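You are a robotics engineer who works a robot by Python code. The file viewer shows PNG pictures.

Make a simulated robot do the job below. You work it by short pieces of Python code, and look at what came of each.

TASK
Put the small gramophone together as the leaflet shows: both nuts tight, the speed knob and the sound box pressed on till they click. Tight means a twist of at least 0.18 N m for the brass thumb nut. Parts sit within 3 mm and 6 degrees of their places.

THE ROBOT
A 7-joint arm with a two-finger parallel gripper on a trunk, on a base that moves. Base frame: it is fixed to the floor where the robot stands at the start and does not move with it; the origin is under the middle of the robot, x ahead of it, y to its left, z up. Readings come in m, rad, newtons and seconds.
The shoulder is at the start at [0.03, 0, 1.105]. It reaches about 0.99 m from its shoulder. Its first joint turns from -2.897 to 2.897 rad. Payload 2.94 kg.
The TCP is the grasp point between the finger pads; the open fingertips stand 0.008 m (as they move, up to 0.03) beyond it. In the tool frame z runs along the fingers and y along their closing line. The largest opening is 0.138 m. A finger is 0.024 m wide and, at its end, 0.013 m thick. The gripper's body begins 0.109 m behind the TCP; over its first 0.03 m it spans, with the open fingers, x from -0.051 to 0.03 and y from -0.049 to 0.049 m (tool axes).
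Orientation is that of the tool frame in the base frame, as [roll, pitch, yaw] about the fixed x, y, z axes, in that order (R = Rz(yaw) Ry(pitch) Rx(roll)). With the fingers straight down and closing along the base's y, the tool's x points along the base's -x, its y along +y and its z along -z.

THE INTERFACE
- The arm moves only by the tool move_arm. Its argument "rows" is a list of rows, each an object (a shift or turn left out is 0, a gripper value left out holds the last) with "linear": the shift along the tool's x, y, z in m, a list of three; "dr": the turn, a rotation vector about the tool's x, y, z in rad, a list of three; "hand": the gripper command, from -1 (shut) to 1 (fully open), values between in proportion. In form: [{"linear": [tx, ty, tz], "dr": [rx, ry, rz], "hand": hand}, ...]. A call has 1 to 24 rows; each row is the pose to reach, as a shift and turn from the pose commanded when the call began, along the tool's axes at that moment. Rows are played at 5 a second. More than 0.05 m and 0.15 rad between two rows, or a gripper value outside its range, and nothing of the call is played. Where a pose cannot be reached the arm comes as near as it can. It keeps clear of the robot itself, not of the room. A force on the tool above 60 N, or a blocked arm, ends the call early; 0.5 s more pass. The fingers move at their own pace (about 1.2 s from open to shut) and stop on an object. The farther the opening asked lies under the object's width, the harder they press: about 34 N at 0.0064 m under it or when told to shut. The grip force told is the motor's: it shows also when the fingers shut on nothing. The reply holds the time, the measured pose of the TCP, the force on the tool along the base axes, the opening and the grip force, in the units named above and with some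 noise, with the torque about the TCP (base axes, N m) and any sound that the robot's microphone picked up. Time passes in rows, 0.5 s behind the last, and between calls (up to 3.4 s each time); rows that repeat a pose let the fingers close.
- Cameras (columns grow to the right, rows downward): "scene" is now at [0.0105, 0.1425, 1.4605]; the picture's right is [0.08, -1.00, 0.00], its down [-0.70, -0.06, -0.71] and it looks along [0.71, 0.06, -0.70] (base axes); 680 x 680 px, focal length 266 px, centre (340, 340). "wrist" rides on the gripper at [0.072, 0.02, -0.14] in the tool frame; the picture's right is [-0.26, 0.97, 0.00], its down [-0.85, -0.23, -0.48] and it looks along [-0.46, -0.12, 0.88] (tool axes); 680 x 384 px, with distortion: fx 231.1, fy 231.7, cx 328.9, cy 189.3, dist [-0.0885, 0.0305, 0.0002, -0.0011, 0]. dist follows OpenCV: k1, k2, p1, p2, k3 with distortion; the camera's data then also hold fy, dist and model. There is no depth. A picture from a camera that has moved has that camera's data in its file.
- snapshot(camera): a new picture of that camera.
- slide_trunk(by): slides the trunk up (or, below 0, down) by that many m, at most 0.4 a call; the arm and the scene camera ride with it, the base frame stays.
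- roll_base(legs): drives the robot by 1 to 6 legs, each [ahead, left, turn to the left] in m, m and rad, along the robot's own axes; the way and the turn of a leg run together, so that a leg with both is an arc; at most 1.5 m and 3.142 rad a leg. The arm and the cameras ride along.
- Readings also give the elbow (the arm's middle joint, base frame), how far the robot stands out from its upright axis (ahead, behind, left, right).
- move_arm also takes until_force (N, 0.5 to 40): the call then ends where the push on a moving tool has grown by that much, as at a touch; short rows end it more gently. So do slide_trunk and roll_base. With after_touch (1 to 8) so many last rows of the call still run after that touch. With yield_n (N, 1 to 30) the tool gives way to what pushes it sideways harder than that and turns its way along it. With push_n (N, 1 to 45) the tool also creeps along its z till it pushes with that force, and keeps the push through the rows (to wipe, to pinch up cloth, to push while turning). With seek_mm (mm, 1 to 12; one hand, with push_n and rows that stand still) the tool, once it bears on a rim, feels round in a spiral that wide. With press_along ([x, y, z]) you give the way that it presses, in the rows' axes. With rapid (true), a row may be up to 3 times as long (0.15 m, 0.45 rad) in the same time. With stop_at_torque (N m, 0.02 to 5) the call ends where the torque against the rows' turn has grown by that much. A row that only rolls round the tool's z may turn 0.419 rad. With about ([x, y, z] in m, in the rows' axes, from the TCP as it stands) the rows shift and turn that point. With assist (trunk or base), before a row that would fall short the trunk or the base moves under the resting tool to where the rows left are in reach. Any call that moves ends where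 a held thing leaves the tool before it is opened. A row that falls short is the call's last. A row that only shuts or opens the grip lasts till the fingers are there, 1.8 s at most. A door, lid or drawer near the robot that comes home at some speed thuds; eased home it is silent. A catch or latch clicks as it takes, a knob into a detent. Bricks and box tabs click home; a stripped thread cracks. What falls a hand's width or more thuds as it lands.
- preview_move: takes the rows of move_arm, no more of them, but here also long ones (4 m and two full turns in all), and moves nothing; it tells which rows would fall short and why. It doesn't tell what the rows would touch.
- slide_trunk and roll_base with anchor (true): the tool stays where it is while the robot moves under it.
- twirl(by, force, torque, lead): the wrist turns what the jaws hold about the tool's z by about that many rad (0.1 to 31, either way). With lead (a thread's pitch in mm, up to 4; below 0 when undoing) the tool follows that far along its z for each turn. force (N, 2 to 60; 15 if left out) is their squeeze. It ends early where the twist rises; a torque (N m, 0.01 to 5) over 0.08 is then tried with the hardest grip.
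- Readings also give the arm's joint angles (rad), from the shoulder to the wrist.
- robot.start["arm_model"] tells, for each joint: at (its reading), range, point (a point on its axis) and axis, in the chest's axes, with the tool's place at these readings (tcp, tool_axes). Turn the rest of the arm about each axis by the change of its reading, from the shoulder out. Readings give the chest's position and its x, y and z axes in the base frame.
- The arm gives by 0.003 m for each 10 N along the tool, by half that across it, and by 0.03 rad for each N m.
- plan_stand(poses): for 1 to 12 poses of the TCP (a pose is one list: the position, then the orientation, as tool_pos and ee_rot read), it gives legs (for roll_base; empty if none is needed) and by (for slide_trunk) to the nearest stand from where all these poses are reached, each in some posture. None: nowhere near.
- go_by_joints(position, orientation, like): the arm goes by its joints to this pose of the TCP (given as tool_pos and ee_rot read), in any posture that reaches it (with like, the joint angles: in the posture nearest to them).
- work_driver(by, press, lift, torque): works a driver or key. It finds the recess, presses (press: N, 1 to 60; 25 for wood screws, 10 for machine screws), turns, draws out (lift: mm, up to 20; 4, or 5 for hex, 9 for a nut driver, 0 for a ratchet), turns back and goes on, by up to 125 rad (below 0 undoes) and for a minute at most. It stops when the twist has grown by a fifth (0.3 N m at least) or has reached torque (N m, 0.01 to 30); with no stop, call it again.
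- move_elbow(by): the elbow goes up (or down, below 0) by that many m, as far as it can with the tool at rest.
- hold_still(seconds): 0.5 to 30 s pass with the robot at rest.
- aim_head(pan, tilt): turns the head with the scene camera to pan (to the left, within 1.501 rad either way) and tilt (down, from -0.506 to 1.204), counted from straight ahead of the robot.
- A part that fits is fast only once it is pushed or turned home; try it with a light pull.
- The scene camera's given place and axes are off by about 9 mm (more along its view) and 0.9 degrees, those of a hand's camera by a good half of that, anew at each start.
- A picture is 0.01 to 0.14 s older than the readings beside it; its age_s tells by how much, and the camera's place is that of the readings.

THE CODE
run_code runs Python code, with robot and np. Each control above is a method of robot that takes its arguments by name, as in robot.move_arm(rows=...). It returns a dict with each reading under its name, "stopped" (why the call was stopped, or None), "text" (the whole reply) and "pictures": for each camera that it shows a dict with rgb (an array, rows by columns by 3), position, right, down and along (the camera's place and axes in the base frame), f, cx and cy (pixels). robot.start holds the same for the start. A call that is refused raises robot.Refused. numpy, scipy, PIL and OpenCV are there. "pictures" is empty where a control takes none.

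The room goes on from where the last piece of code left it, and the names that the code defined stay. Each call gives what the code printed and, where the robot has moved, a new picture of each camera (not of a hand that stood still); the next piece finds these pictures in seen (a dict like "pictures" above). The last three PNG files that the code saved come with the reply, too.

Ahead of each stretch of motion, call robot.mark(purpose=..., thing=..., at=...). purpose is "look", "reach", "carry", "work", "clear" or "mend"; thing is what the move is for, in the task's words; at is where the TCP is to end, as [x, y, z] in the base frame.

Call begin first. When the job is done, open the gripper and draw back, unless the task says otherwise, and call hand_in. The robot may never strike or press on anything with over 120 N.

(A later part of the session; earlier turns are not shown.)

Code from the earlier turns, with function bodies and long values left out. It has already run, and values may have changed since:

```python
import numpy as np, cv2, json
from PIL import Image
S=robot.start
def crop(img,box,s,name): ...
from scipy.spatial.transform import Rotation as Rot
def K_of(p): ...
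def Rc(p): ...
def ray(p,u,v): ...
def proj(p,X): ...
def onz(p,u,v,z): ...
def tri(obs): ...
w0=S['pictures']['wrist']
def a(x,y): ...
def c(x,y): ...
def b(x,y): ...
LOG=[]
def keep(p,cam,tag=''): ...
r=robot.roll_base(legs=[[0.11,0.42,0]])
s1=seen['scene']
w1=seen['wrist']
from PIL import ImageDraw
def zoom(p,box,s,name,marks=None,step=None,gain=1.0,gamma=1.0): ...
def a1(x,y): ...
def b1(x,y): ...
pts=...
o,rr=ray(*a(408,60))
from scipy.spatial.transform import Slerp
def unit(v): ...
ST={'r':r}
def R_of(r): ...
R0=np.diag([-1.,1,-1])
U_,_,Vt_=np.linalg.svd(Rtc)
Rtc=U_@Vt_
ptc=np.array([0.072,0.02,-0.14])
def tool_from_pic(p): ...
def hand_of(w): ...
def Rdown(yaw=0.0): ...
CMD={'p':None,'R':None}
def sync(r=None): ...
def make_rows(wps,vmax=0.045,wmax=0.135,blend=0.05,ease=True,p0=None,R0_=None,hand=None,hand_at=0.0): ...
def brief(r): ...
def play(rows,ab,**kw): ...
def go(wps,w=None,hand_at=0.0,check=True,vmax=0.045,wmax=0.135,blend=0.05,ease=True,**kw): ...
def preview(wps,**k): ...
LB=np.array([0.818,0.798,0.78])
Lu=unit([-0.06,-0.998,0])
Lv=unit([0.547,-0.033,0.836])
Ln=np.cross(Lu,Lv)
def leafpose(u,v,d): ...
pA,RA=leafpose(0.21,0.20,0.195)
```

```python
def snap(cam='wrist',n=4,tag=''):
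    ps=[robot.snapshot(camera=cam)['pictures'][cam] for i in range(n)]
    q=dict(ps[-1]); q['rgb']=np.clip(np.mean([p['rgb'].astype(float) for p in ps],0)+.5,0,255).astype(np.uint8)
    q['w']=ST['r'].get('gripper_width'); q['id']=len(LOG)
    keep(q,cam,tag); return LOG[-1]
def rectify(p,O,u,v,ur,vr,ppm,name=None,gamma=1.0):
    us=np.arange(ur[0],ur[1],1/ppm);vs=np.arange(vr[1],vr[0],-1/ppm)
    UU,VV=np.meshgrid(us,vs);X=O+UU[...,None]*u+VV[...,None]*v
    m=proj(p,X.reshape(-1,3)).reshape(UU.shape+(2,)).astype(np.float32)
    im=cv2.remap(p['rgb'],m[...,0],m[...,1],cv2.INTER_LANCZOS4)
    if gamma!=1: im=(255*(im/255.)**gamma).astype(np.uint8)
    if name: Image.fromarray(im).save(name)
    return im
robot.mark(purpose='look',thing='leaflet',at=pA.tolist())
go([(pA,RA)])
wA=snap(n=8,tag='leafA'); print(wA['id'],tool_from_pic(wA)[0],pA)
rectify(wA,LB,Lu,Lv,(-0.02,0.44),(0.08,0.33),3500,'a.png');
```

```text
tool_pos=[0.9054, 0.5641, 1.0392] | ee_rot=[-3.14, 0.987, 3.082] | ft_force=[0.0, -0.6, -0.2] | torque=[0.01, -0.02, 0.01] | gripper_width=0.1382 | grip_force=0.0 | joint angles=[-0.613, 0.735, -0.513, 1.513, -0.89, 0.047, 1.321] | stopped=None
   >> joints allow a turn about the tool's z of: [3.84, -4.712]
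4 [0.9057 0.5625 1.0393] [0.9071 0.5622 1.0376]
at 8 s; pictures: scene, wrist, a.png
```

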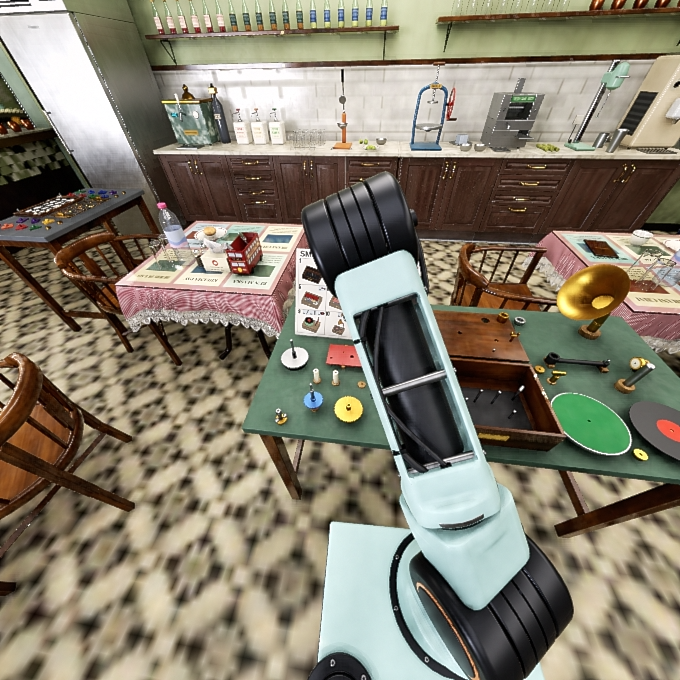

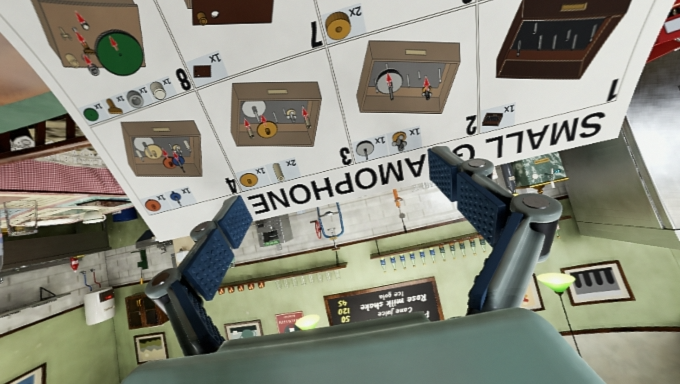

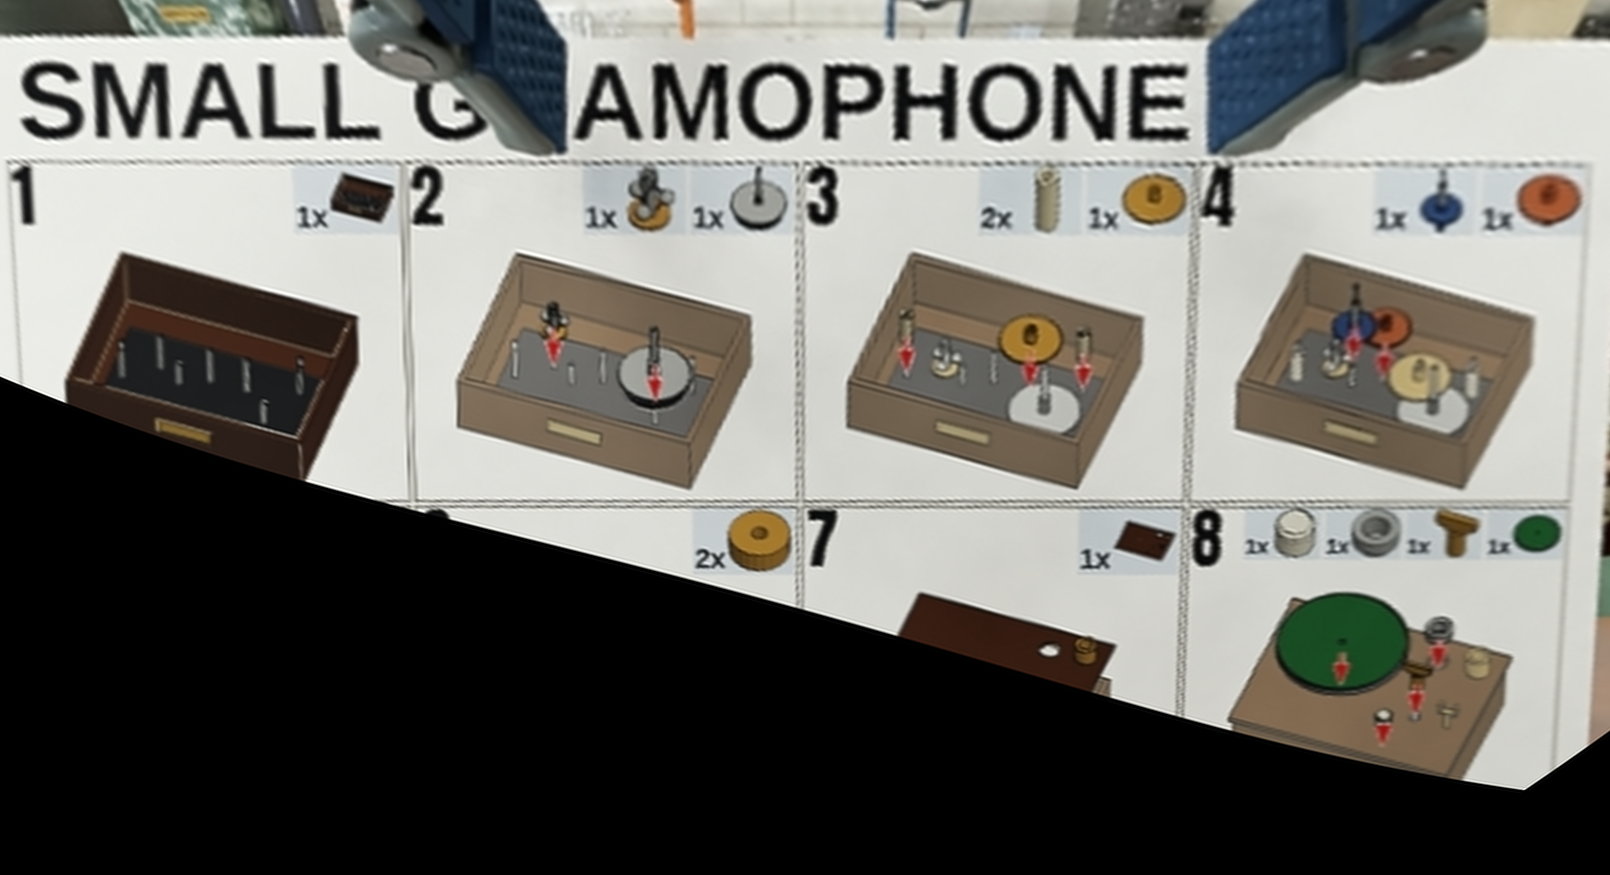

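```python
s2=snap('scene',4,'leafA')
def rp(x,y):  # rectified pixel -> wrist pixel
    X=LB+(-0.02+x/3500)*Lu+(0.33-y/3500)*Lv; return (wA,*proj(wA,X)[0])
g={'23/67':[rp(800,503),b1(495,990),a1(578,243)],'34/78':[rp(1187,505),b1(337,1001),a1(728,251)],'top23':[rp(801,161),a1(586,108)],'top34':[rp(1197,162),a1(740,115)]}
for k,v in g.items():
    X,e=tri(v); print(k,X,e,'off plane',(X-LB)@Ln, tri(v[:2])[0], (tri(v[:2])[0]-LB)@Ln)
rectify(wA,LB,Lu,Lv,(0.095,0.33),(0.18,0.29),7000,'a.png');
rectify(wA,LB,Lu,Lv,(0.31,0.44),(0.10,0.29),7000,'b.png');
zoom(s2,(420,250,680,480),4.5,'c.png')
```

```text
23/67 [0.8945 0.5841 0.9464] [0.0005475148576008126, 0.0030571699889821095, 0.003602593959936425] off plane 0.016656550069682332 [0.9017 0.5838 0.9388] 0.006443910049460696
34/78 [0.8875 0.4837 0.9459] [6.580364958481875e-05, 0.0074419202492130975, 0.007443301944190173] off plane 0.017165990509933268 [0.8802 0.488  0.9471] 0.02411098131996196
top23 [0.9527 0.5817 1.0193] [0.001078986584499476, 0.0010789865844993308] off plane 0.00784346874431311 [0.9527 0.5817 1.0193] 0.00784346874431311
top34 [0.9394 0.4788 1.0229] [0.003374209386437668, 0.0033742093864378353] off plane 0.01580536678689856 [0.9394 0.4788 1.0229] 0.01580536678689856
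at 8 s; pictures: a.png, b.png, c.png
```

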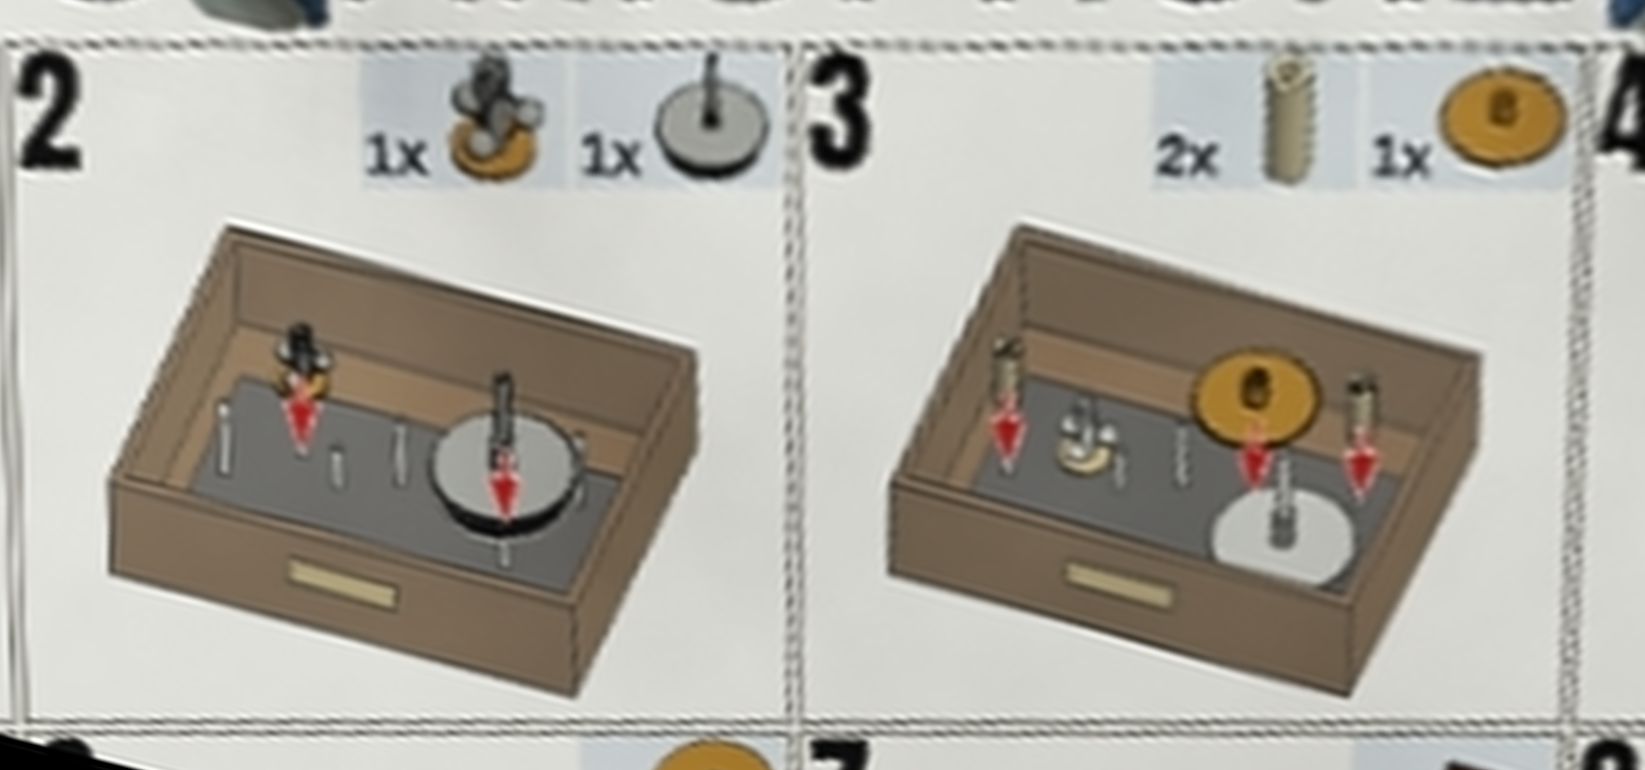

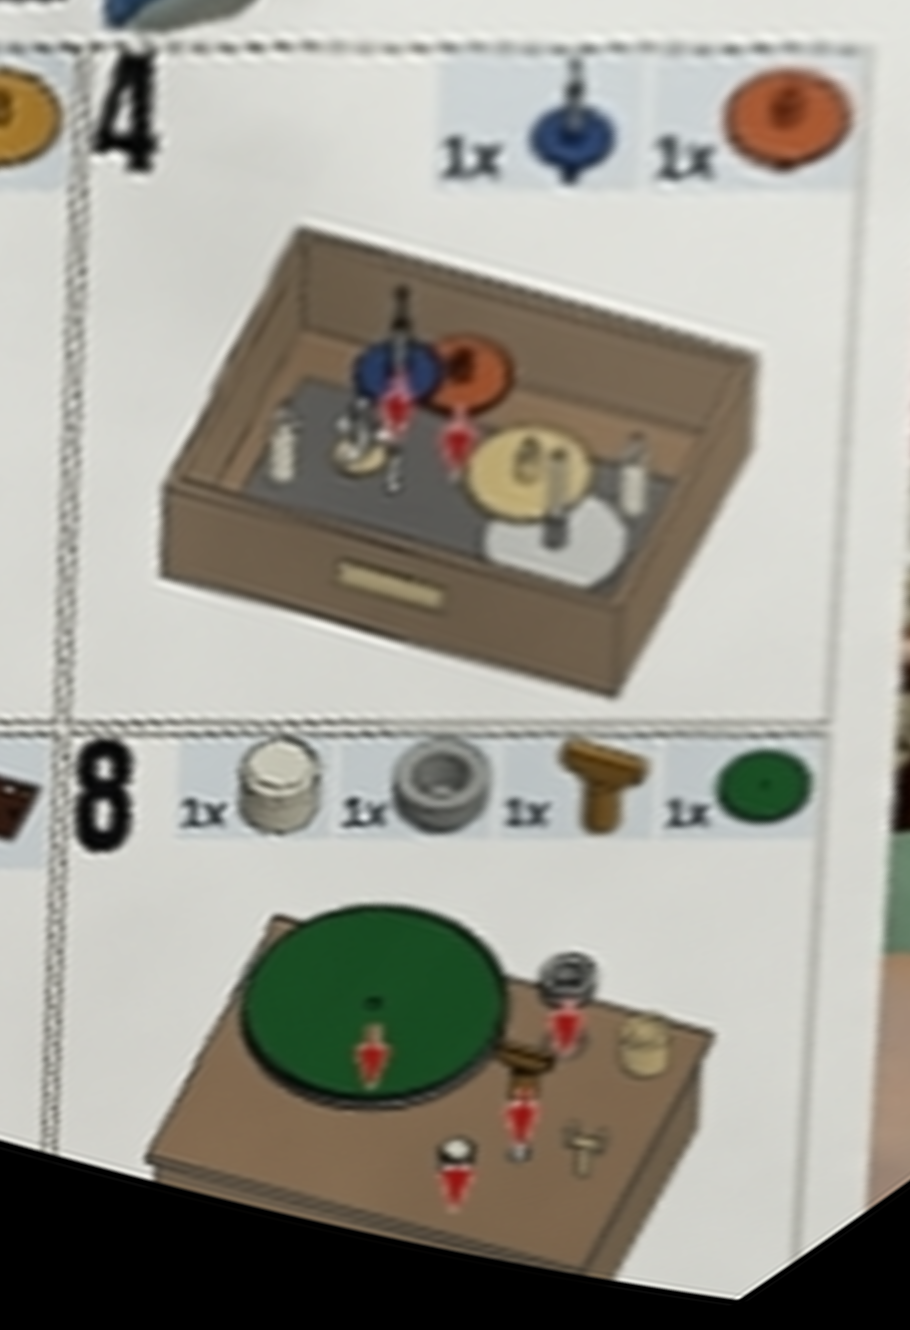

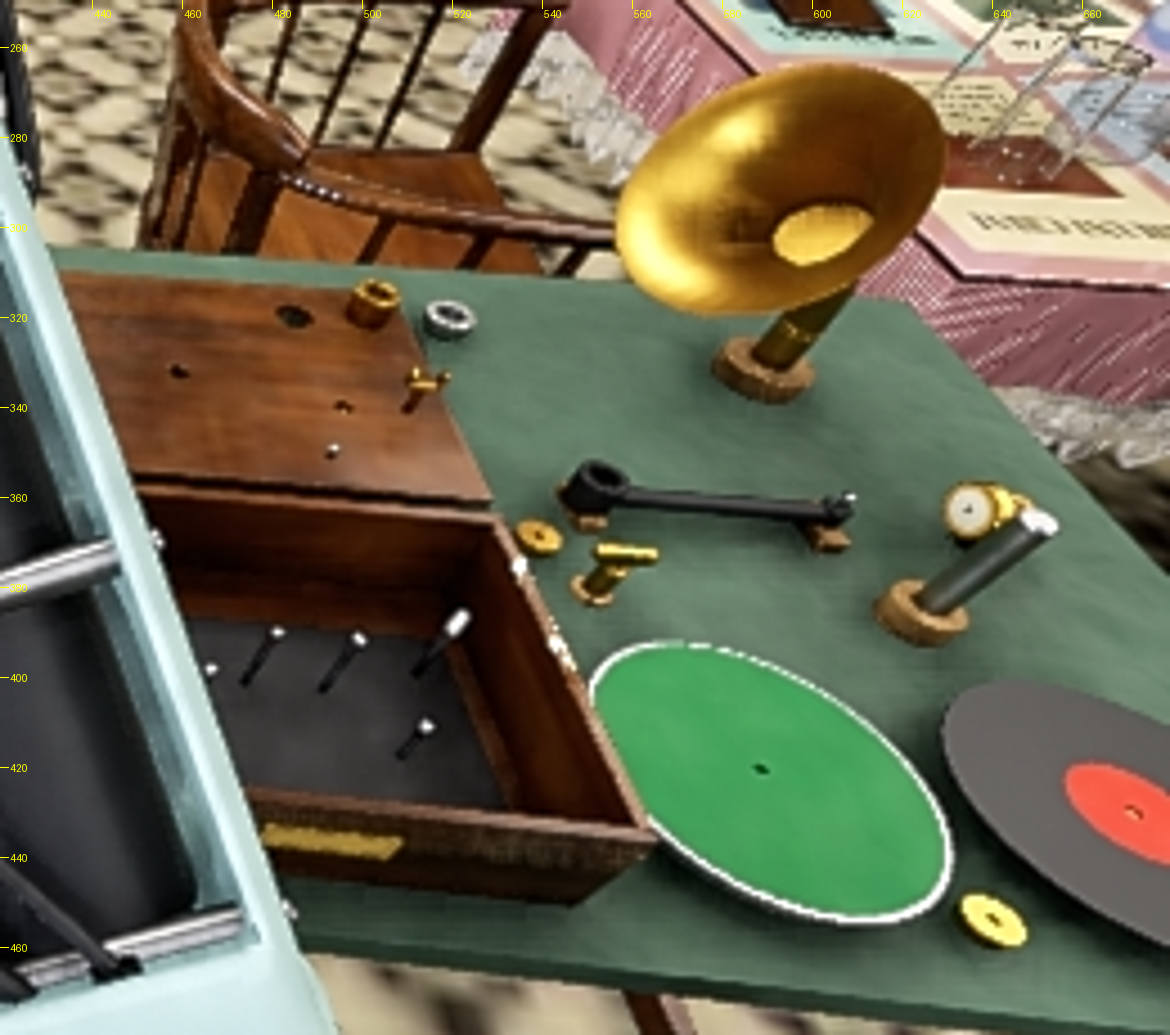

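```python
LB=LB+0.014*Ln
def leafpose2(u,v,d,roll):
    z=-Ln;x=-Lv;y=np.cross(z,x);R=np.array([x,y,z]).T@Rot.from_euler('z',roll).as_matrix()
    cam=LB+u*Lu+v*Lv+d*Ln
    return cam-R@ptc,R
pB,RB=leafpose2(0.21,0.115,0.178,-0.2); print((RB@Rtc)[:,0],Lu)
pC,RC=leafpose2(0.22,0.035,0.178,-0.26); print(pB,pC,pC+RC@ptc)
robot.mark(purpose='look',thing='leaflet',at=pB.tolist())
go([(pB,RB)])
wB=snap(n=8,tag='leafB')
rectify(wB,LB,Lu,Lv,(-0.01,0.43),(0.06,0.22),3600,'a.png');
```

```text
[0.0967 0.9938 0.0552] [-0.06   -0.9982  0.    ]
[0.8654 0.5794 0.967 ] [0.8214 0.5766 0.9003] [0.6637 0.5869 0.9145]
tool_pos=[0.8627, 0.5793, 0.9683] | ee_rot=[-2.842, 0.962, -2.842] | ft_force=[-1.0, 0.2, 0.1] | torque=[-0.02, 0.05, 0.0] | gripper_width=0.1382 | grip_force=0.0 | joint angles=[-0.97, 0.977, -0.955, 1.695, -0.719, -0.23, 1.306] | stopped=None
   >> joints allow a turn about the tool's z of: [5.411, -5.585]
at 9 s; pictures: scene, wrist, a.png
```

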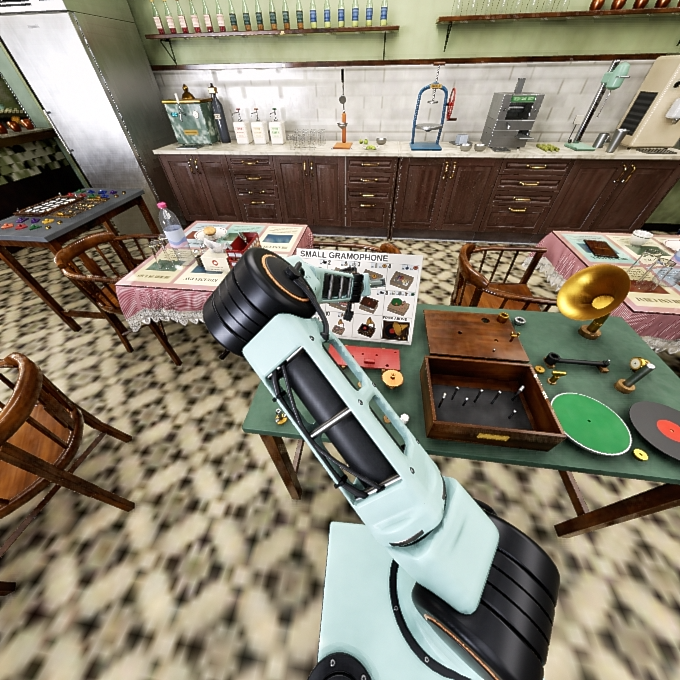

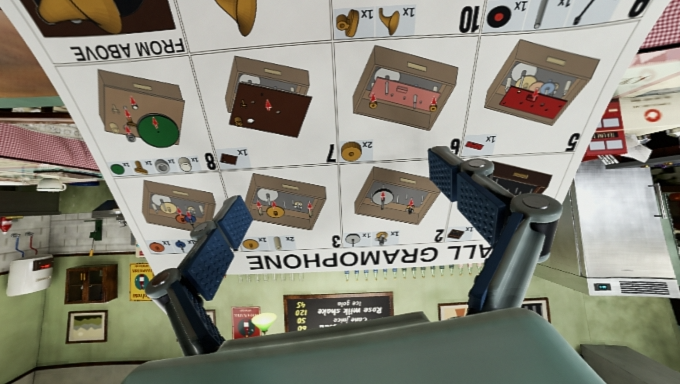

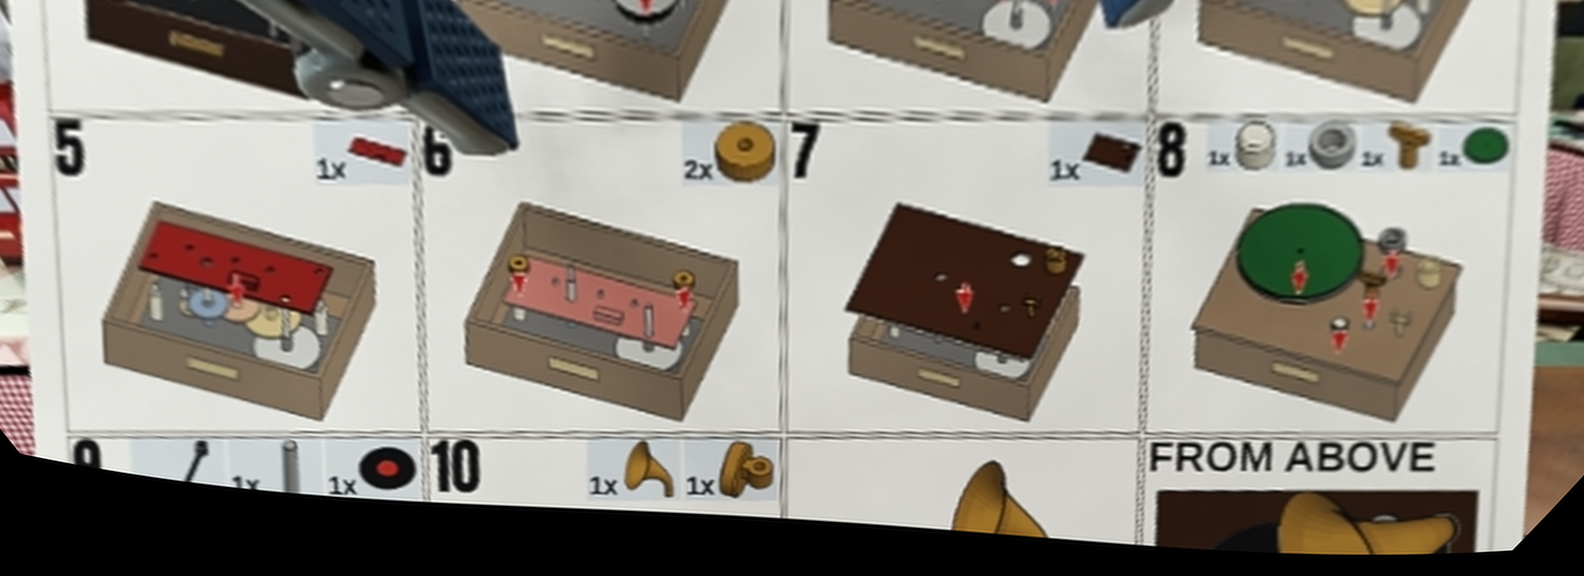

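```python
print(ST['r']['text'])
s3=snap('scene',4,'leafB')
rectify(wB,LB,Lu,Lv,(0.0,0.21),(0.095,0.19),7500,'a.png');
rectify(wB,LB,Lu,Lv,(0.205,0.415),(0.095,0.19),7500,'b.png');
AM=S['arm_model']
def fk(q,chest=None,axes=None):
    r=ST['r']; chest=np.array(r['chest position']) if chest is None else chest; axes=np.array(r['chest axes']).T if axes is None else axes
    T=np.eye(4);pts=[]
    for i in range(7):
        p=np.array(AM['point'][i]);ax=unit(AM['axis'][i]); pts.append((T@np.r_[p,1])[:3])
        R=Rot.from_rotvec(ax*(q[i]-AM['at'][i])).as_matrix();M=np.eye(4);M[:3,:3]=R;M[:3,3]=p-R@p;T=T@M
    pts.append((T@np.r_[AM['tcp'],1])[:3])
    return np.array(pts)@axes.T+chest, axes@T[:3,:3]@np.array(AM['tool_axes']).T
print(fk(ST['r']['joint angles'])[0])
preview([(pC,RC)])
```

```text
t: 9.4
tool_pos: [0.8627, 0.5793, 0.9683]
ee_rot: [-2.842, 0.962, -2.842]
ft_force: [-1.0, 0.2, 0.1]
torque: [-0.02, 0.05, 0.0]
gripper_width: 0.1382
grip_force: 0.0
joint angles: [-0.97, 0.977, -0.955, 1.695, -0.719, -0.23, 1.306]
elbow: [0.3383, 0.667, 1.2892]
joints allow a turn about the tool's z of: [5.411, -5.585]
trunk travel left (down, up): [-0.325, 0.129]
robot x, y, heading: [0.1116, 0.422, 0.005]
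stands out: [0.769, 0.283, 0.312, 0.283]
chest position: [0.1115, 0.4272, 1.1055]
chest axes: [[1.0, 0.0031, -0.0001], [-0.0031, 1.0, -0.0002], [0.0001, 0.0002, 1.0]]
head pan, tilt: [0.082, 0.777]
[[0.1415 0.4273 0.9655]
 [0.1415 0.4273 1.1055]
 [0.1919 0.5013 1.1659]
 [0.3388 0.6674 1.2905]
 [0.447  0.659  1.2464]
 [0.6355 0.5933 1.1169]
 [0.694  0.5898 1.0786]
 [0.8628 0.5796 0.9682]]
2 rows: every row is in reach
at 9 s; pictures: scene, wrist, a.png, b.png
```

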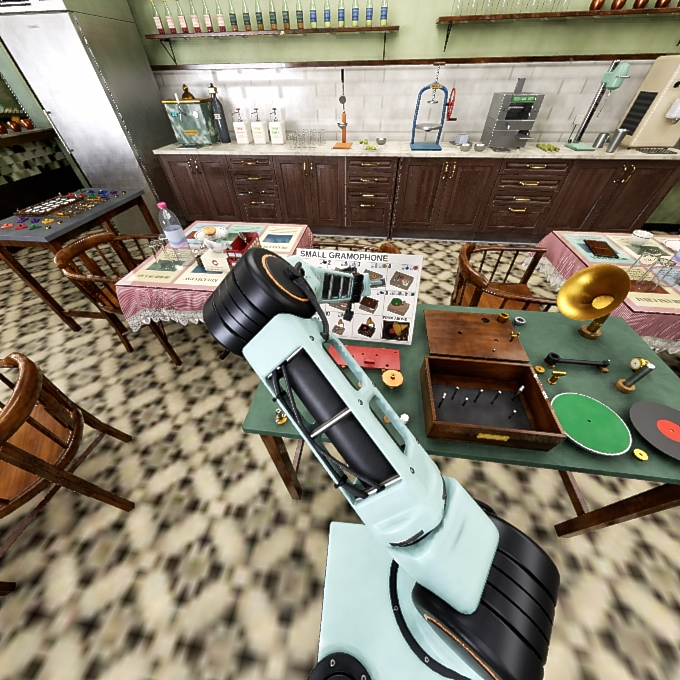

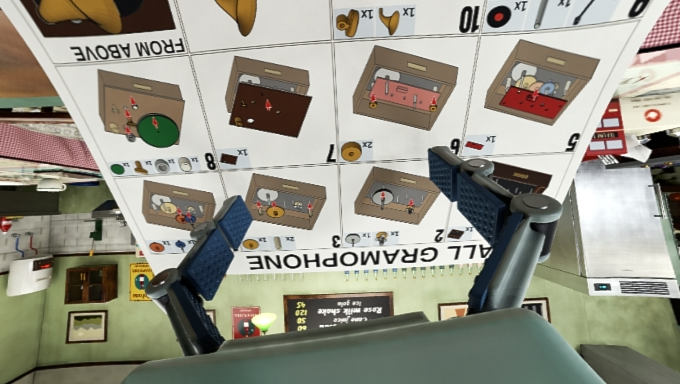

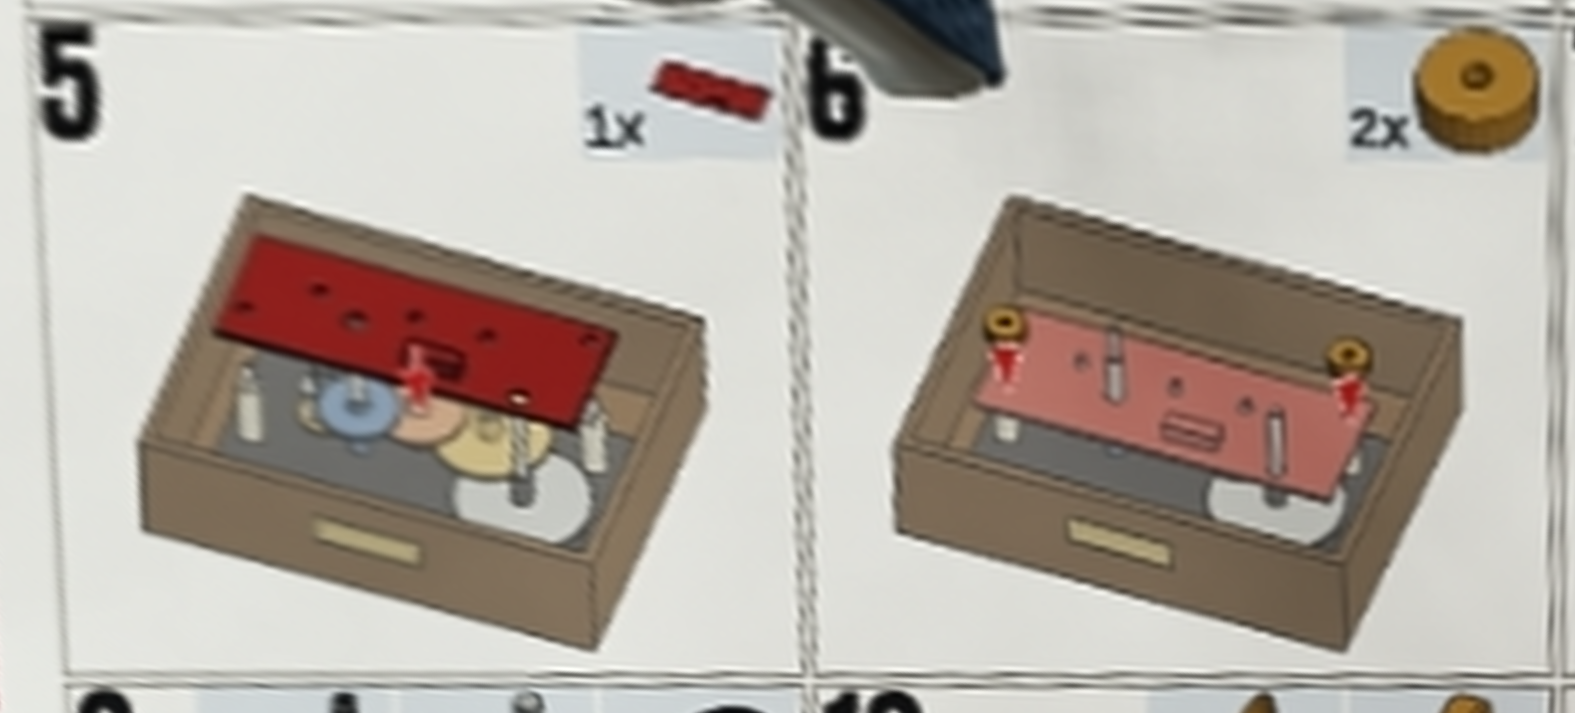

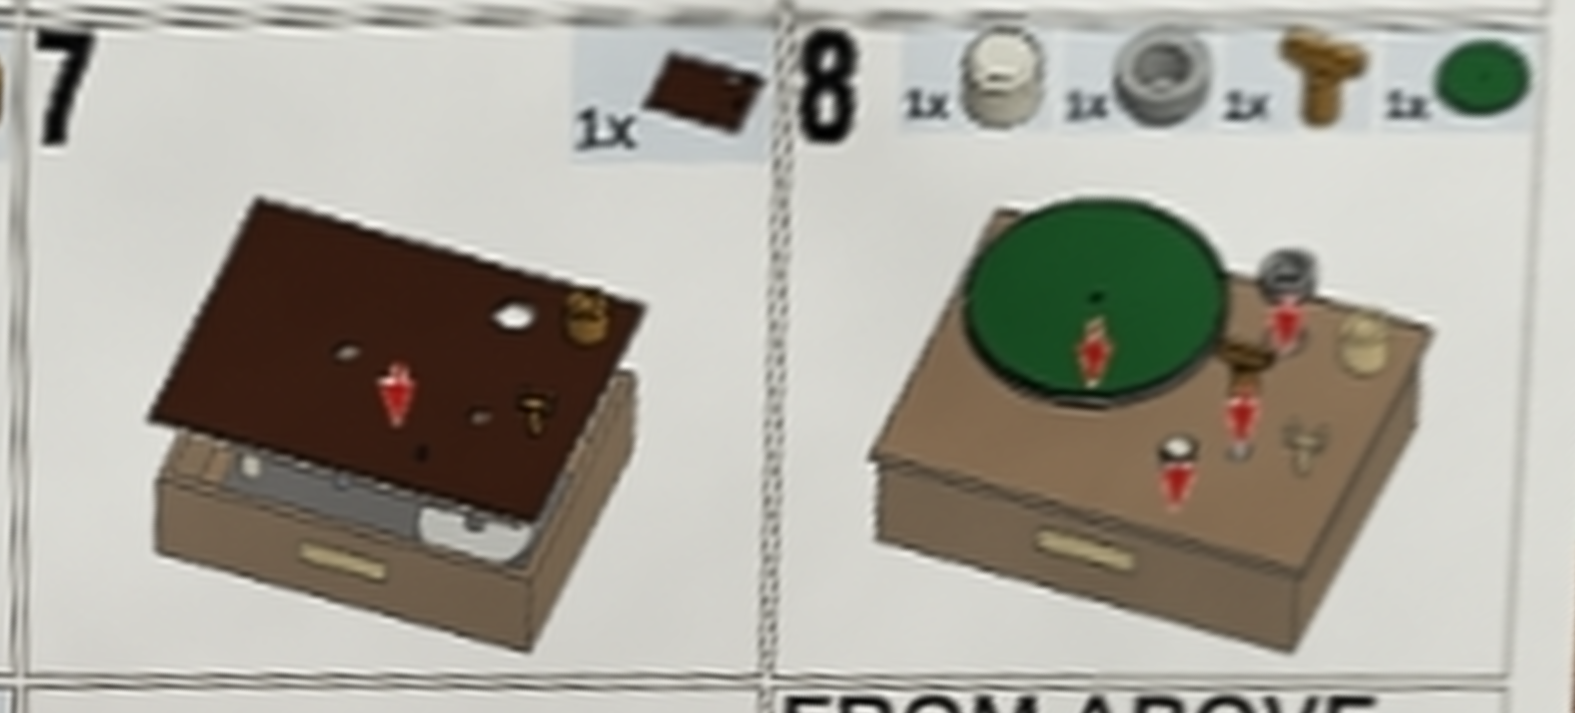

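```python
pC,RC=leafpose2(0.225,0.04,0.174,-0.24)
robot.mark(purpose='look',thing='leaflet',at=pC.tolist())
go([(pC,RC)],vmax=0.035)
wC=snap(n=8,tag='leafC')
rectify(wC,LB,Lu,Lv,(0.0,0.21),(0.0,0.105),7500,'a.png');
rectify(wC,LB,Lu,Lv,(0.205,0.415),(0.0,0.105),7500,'b.png');
```

```text
tool_pos=[0.826, 0.5704, 0.9031] | ee_rot=[-2.788, 0.952, -2.783] | ft_force=[-0.3, 0.8, -0.1] | torque=[0.0, 0.01, 0.0] | gripper_width=0.1382 | grip_force=0.1 | joint angles=[-1.107, 1.197, -1.087, 1.834, -0.499, -0.414, 1.285] | stopped=None
   >> joints allow a turn about the tool's z of: [5.236, -5.411]
at 11 s; pictures: scene, wrist, a.png, b.png
```

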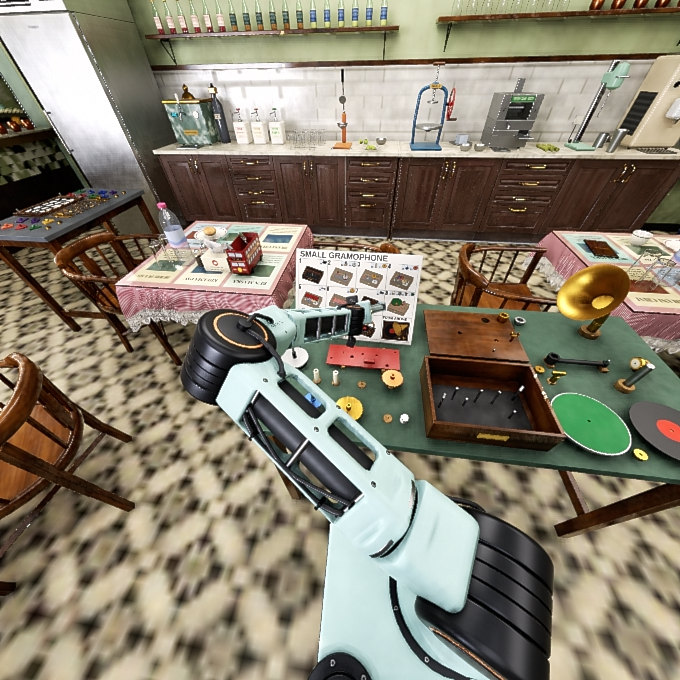

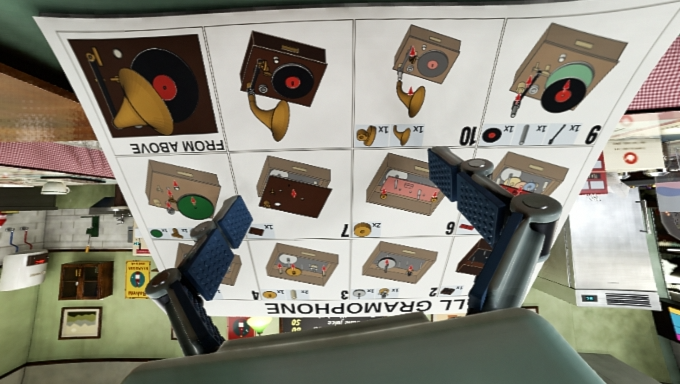

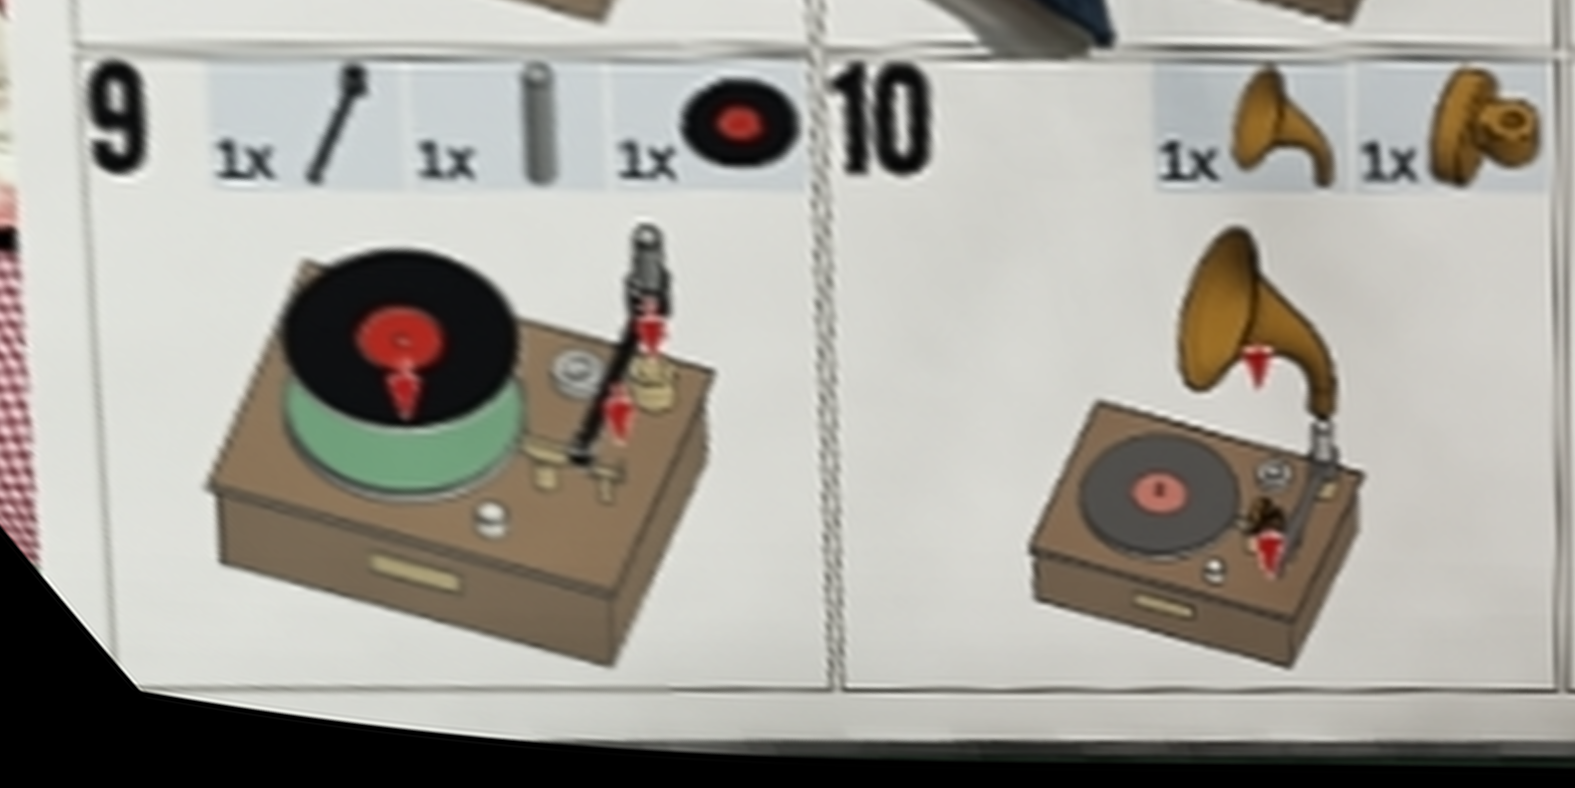

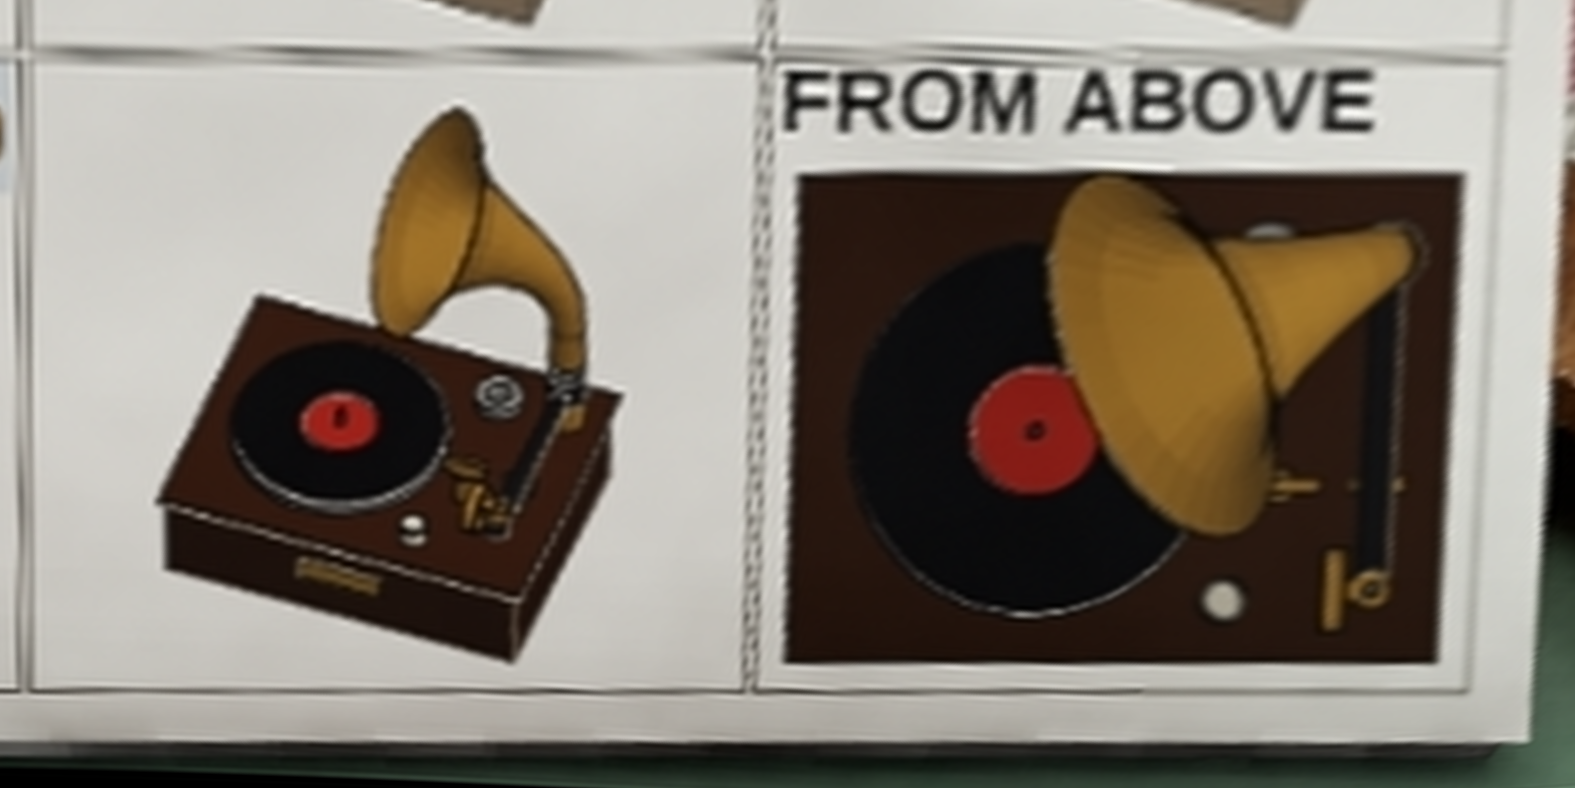

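```python
s4=snap('scene',4,'leafC')
HIST=[]
def meas(tag=''):
    q=snap('wrist',4,tag); p,R=tool_from_pic(q); q['tp'],q['tR']=p,R
    e=Rot.from_matrix(R@CMD['R'].T).as_rotvec()
    HIST.append((p,R,CMD['p'].copy(),CMD['R'].copy()))
    print('pic',q['id'],'tool',p,'meas-cmd mm',np.round((p-CMD['p'])*1e3,2),'mrad',np.round(e*1e3,1),'tilt',np.round(R[:2,2]*1e3,1))
    return q
robot.mark(purpose='reach',thing='governor',at=[0.476,0.769,0.85])
wp=[(np.array([0.75,0.6,0.97]),Slerp([0,1],Rot.from_matrix([RC,Rdown()]))(0.4).as_matrix()),(np.array([0.61,0.66,0.99]),Rdown())]
preview(wp)
go(wp)
wD=meas('way gov')
zoom(wD,(160,0,520,250),3.5,'a.png');
```

```text
10 rows: every row is in reach
tool_pos=[0.6088, 0.6596, 0.9897] | ee_rot=[-3.14, -0.003, -3.139] | ft_force=[0.9, 0.1, 0.6] | torque=[0.02, -0.02, -0.03] | gripper_width=0.1382 | grip_force=0.0 | joint angles=[-0.195, 0.52, 0.365, 1.595, -0.202, 1.066, 0.616] | stopped=None
   >> joints allow a turn about the tool's z of: [2.618, -4.189]
pic 10 tool [0.6091 0.6596 0.9892] meas-cmd mm [-0.92 -0.41 -0.8 ] mrad [1.  1.2 2.1] tilt [-1.2  1. ]
at 13 s; pictures: scene, wrist, a.png
```

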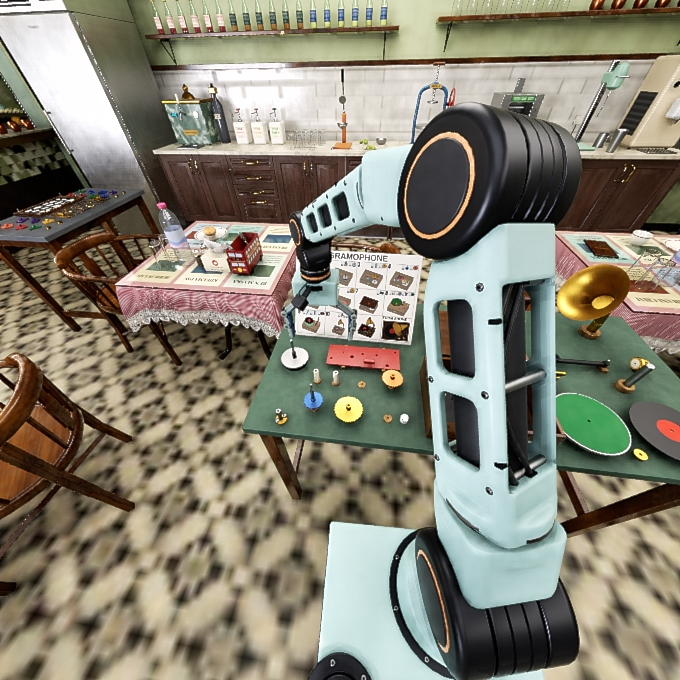

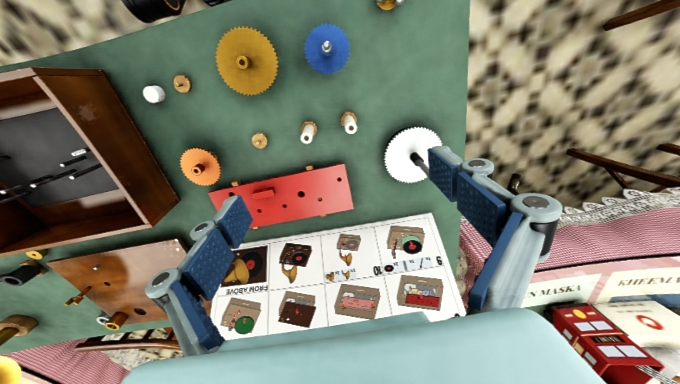

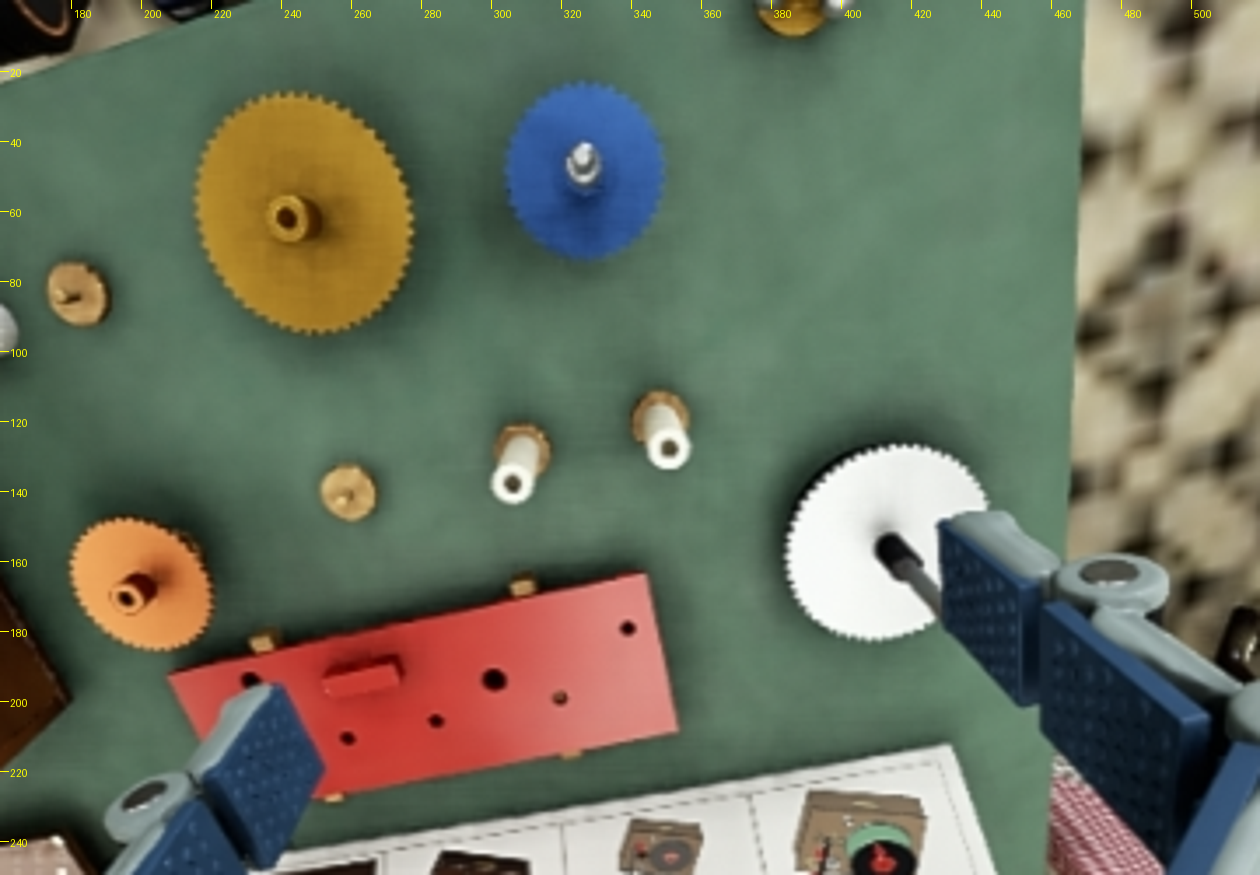

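```python
def toolpic(p,cal=None):
    q=dict(p); q['position']=ptc.copy(); q['right'],q['down'],q['along']=Rtc.T; return q
tp=toolpic(wD)
mk=[proj(tp,[sx*0.012,sy*0.0691,0.008]) for sx in(1,-1) for sy in(1,-1)]
print(mk)
A=zoom(wD,(410,135,490,215),10,None,marks=mk);B=zoom(wD,(195,180,275,260),10,None,marks=mk)
def side(ims,name):
    W=sum(i.width for i in ims);H=max(i.height for i in ims);o=Image.new('RGB',(W,H));x=0
    for i in ims: o.paste(i,(x,0));x+=i.width
    o.save(name)
side([B,A],'a.png')
views=[wA,wB,wC,wD,LOG[3]]
ims=[rectify(p,LB,Lu,Lv,(-0.01,0.43),(-0.01,0.32),1500) for p in views]
Image.fromarray(np.vstack([np.hstack(ims[:2]),np.hstack(ims[2:4]),np.hstack([ims[4],ims[4]*0])])).save('b.png')
```

```text
[array([[423.515 , 142.8425]]), array([[234.2623, 190.6293]]), array([[426.1307, 174.4395]]), array([[247.8684, 216.4785]])]
at 13 s; pictures: a.png, b.png
```

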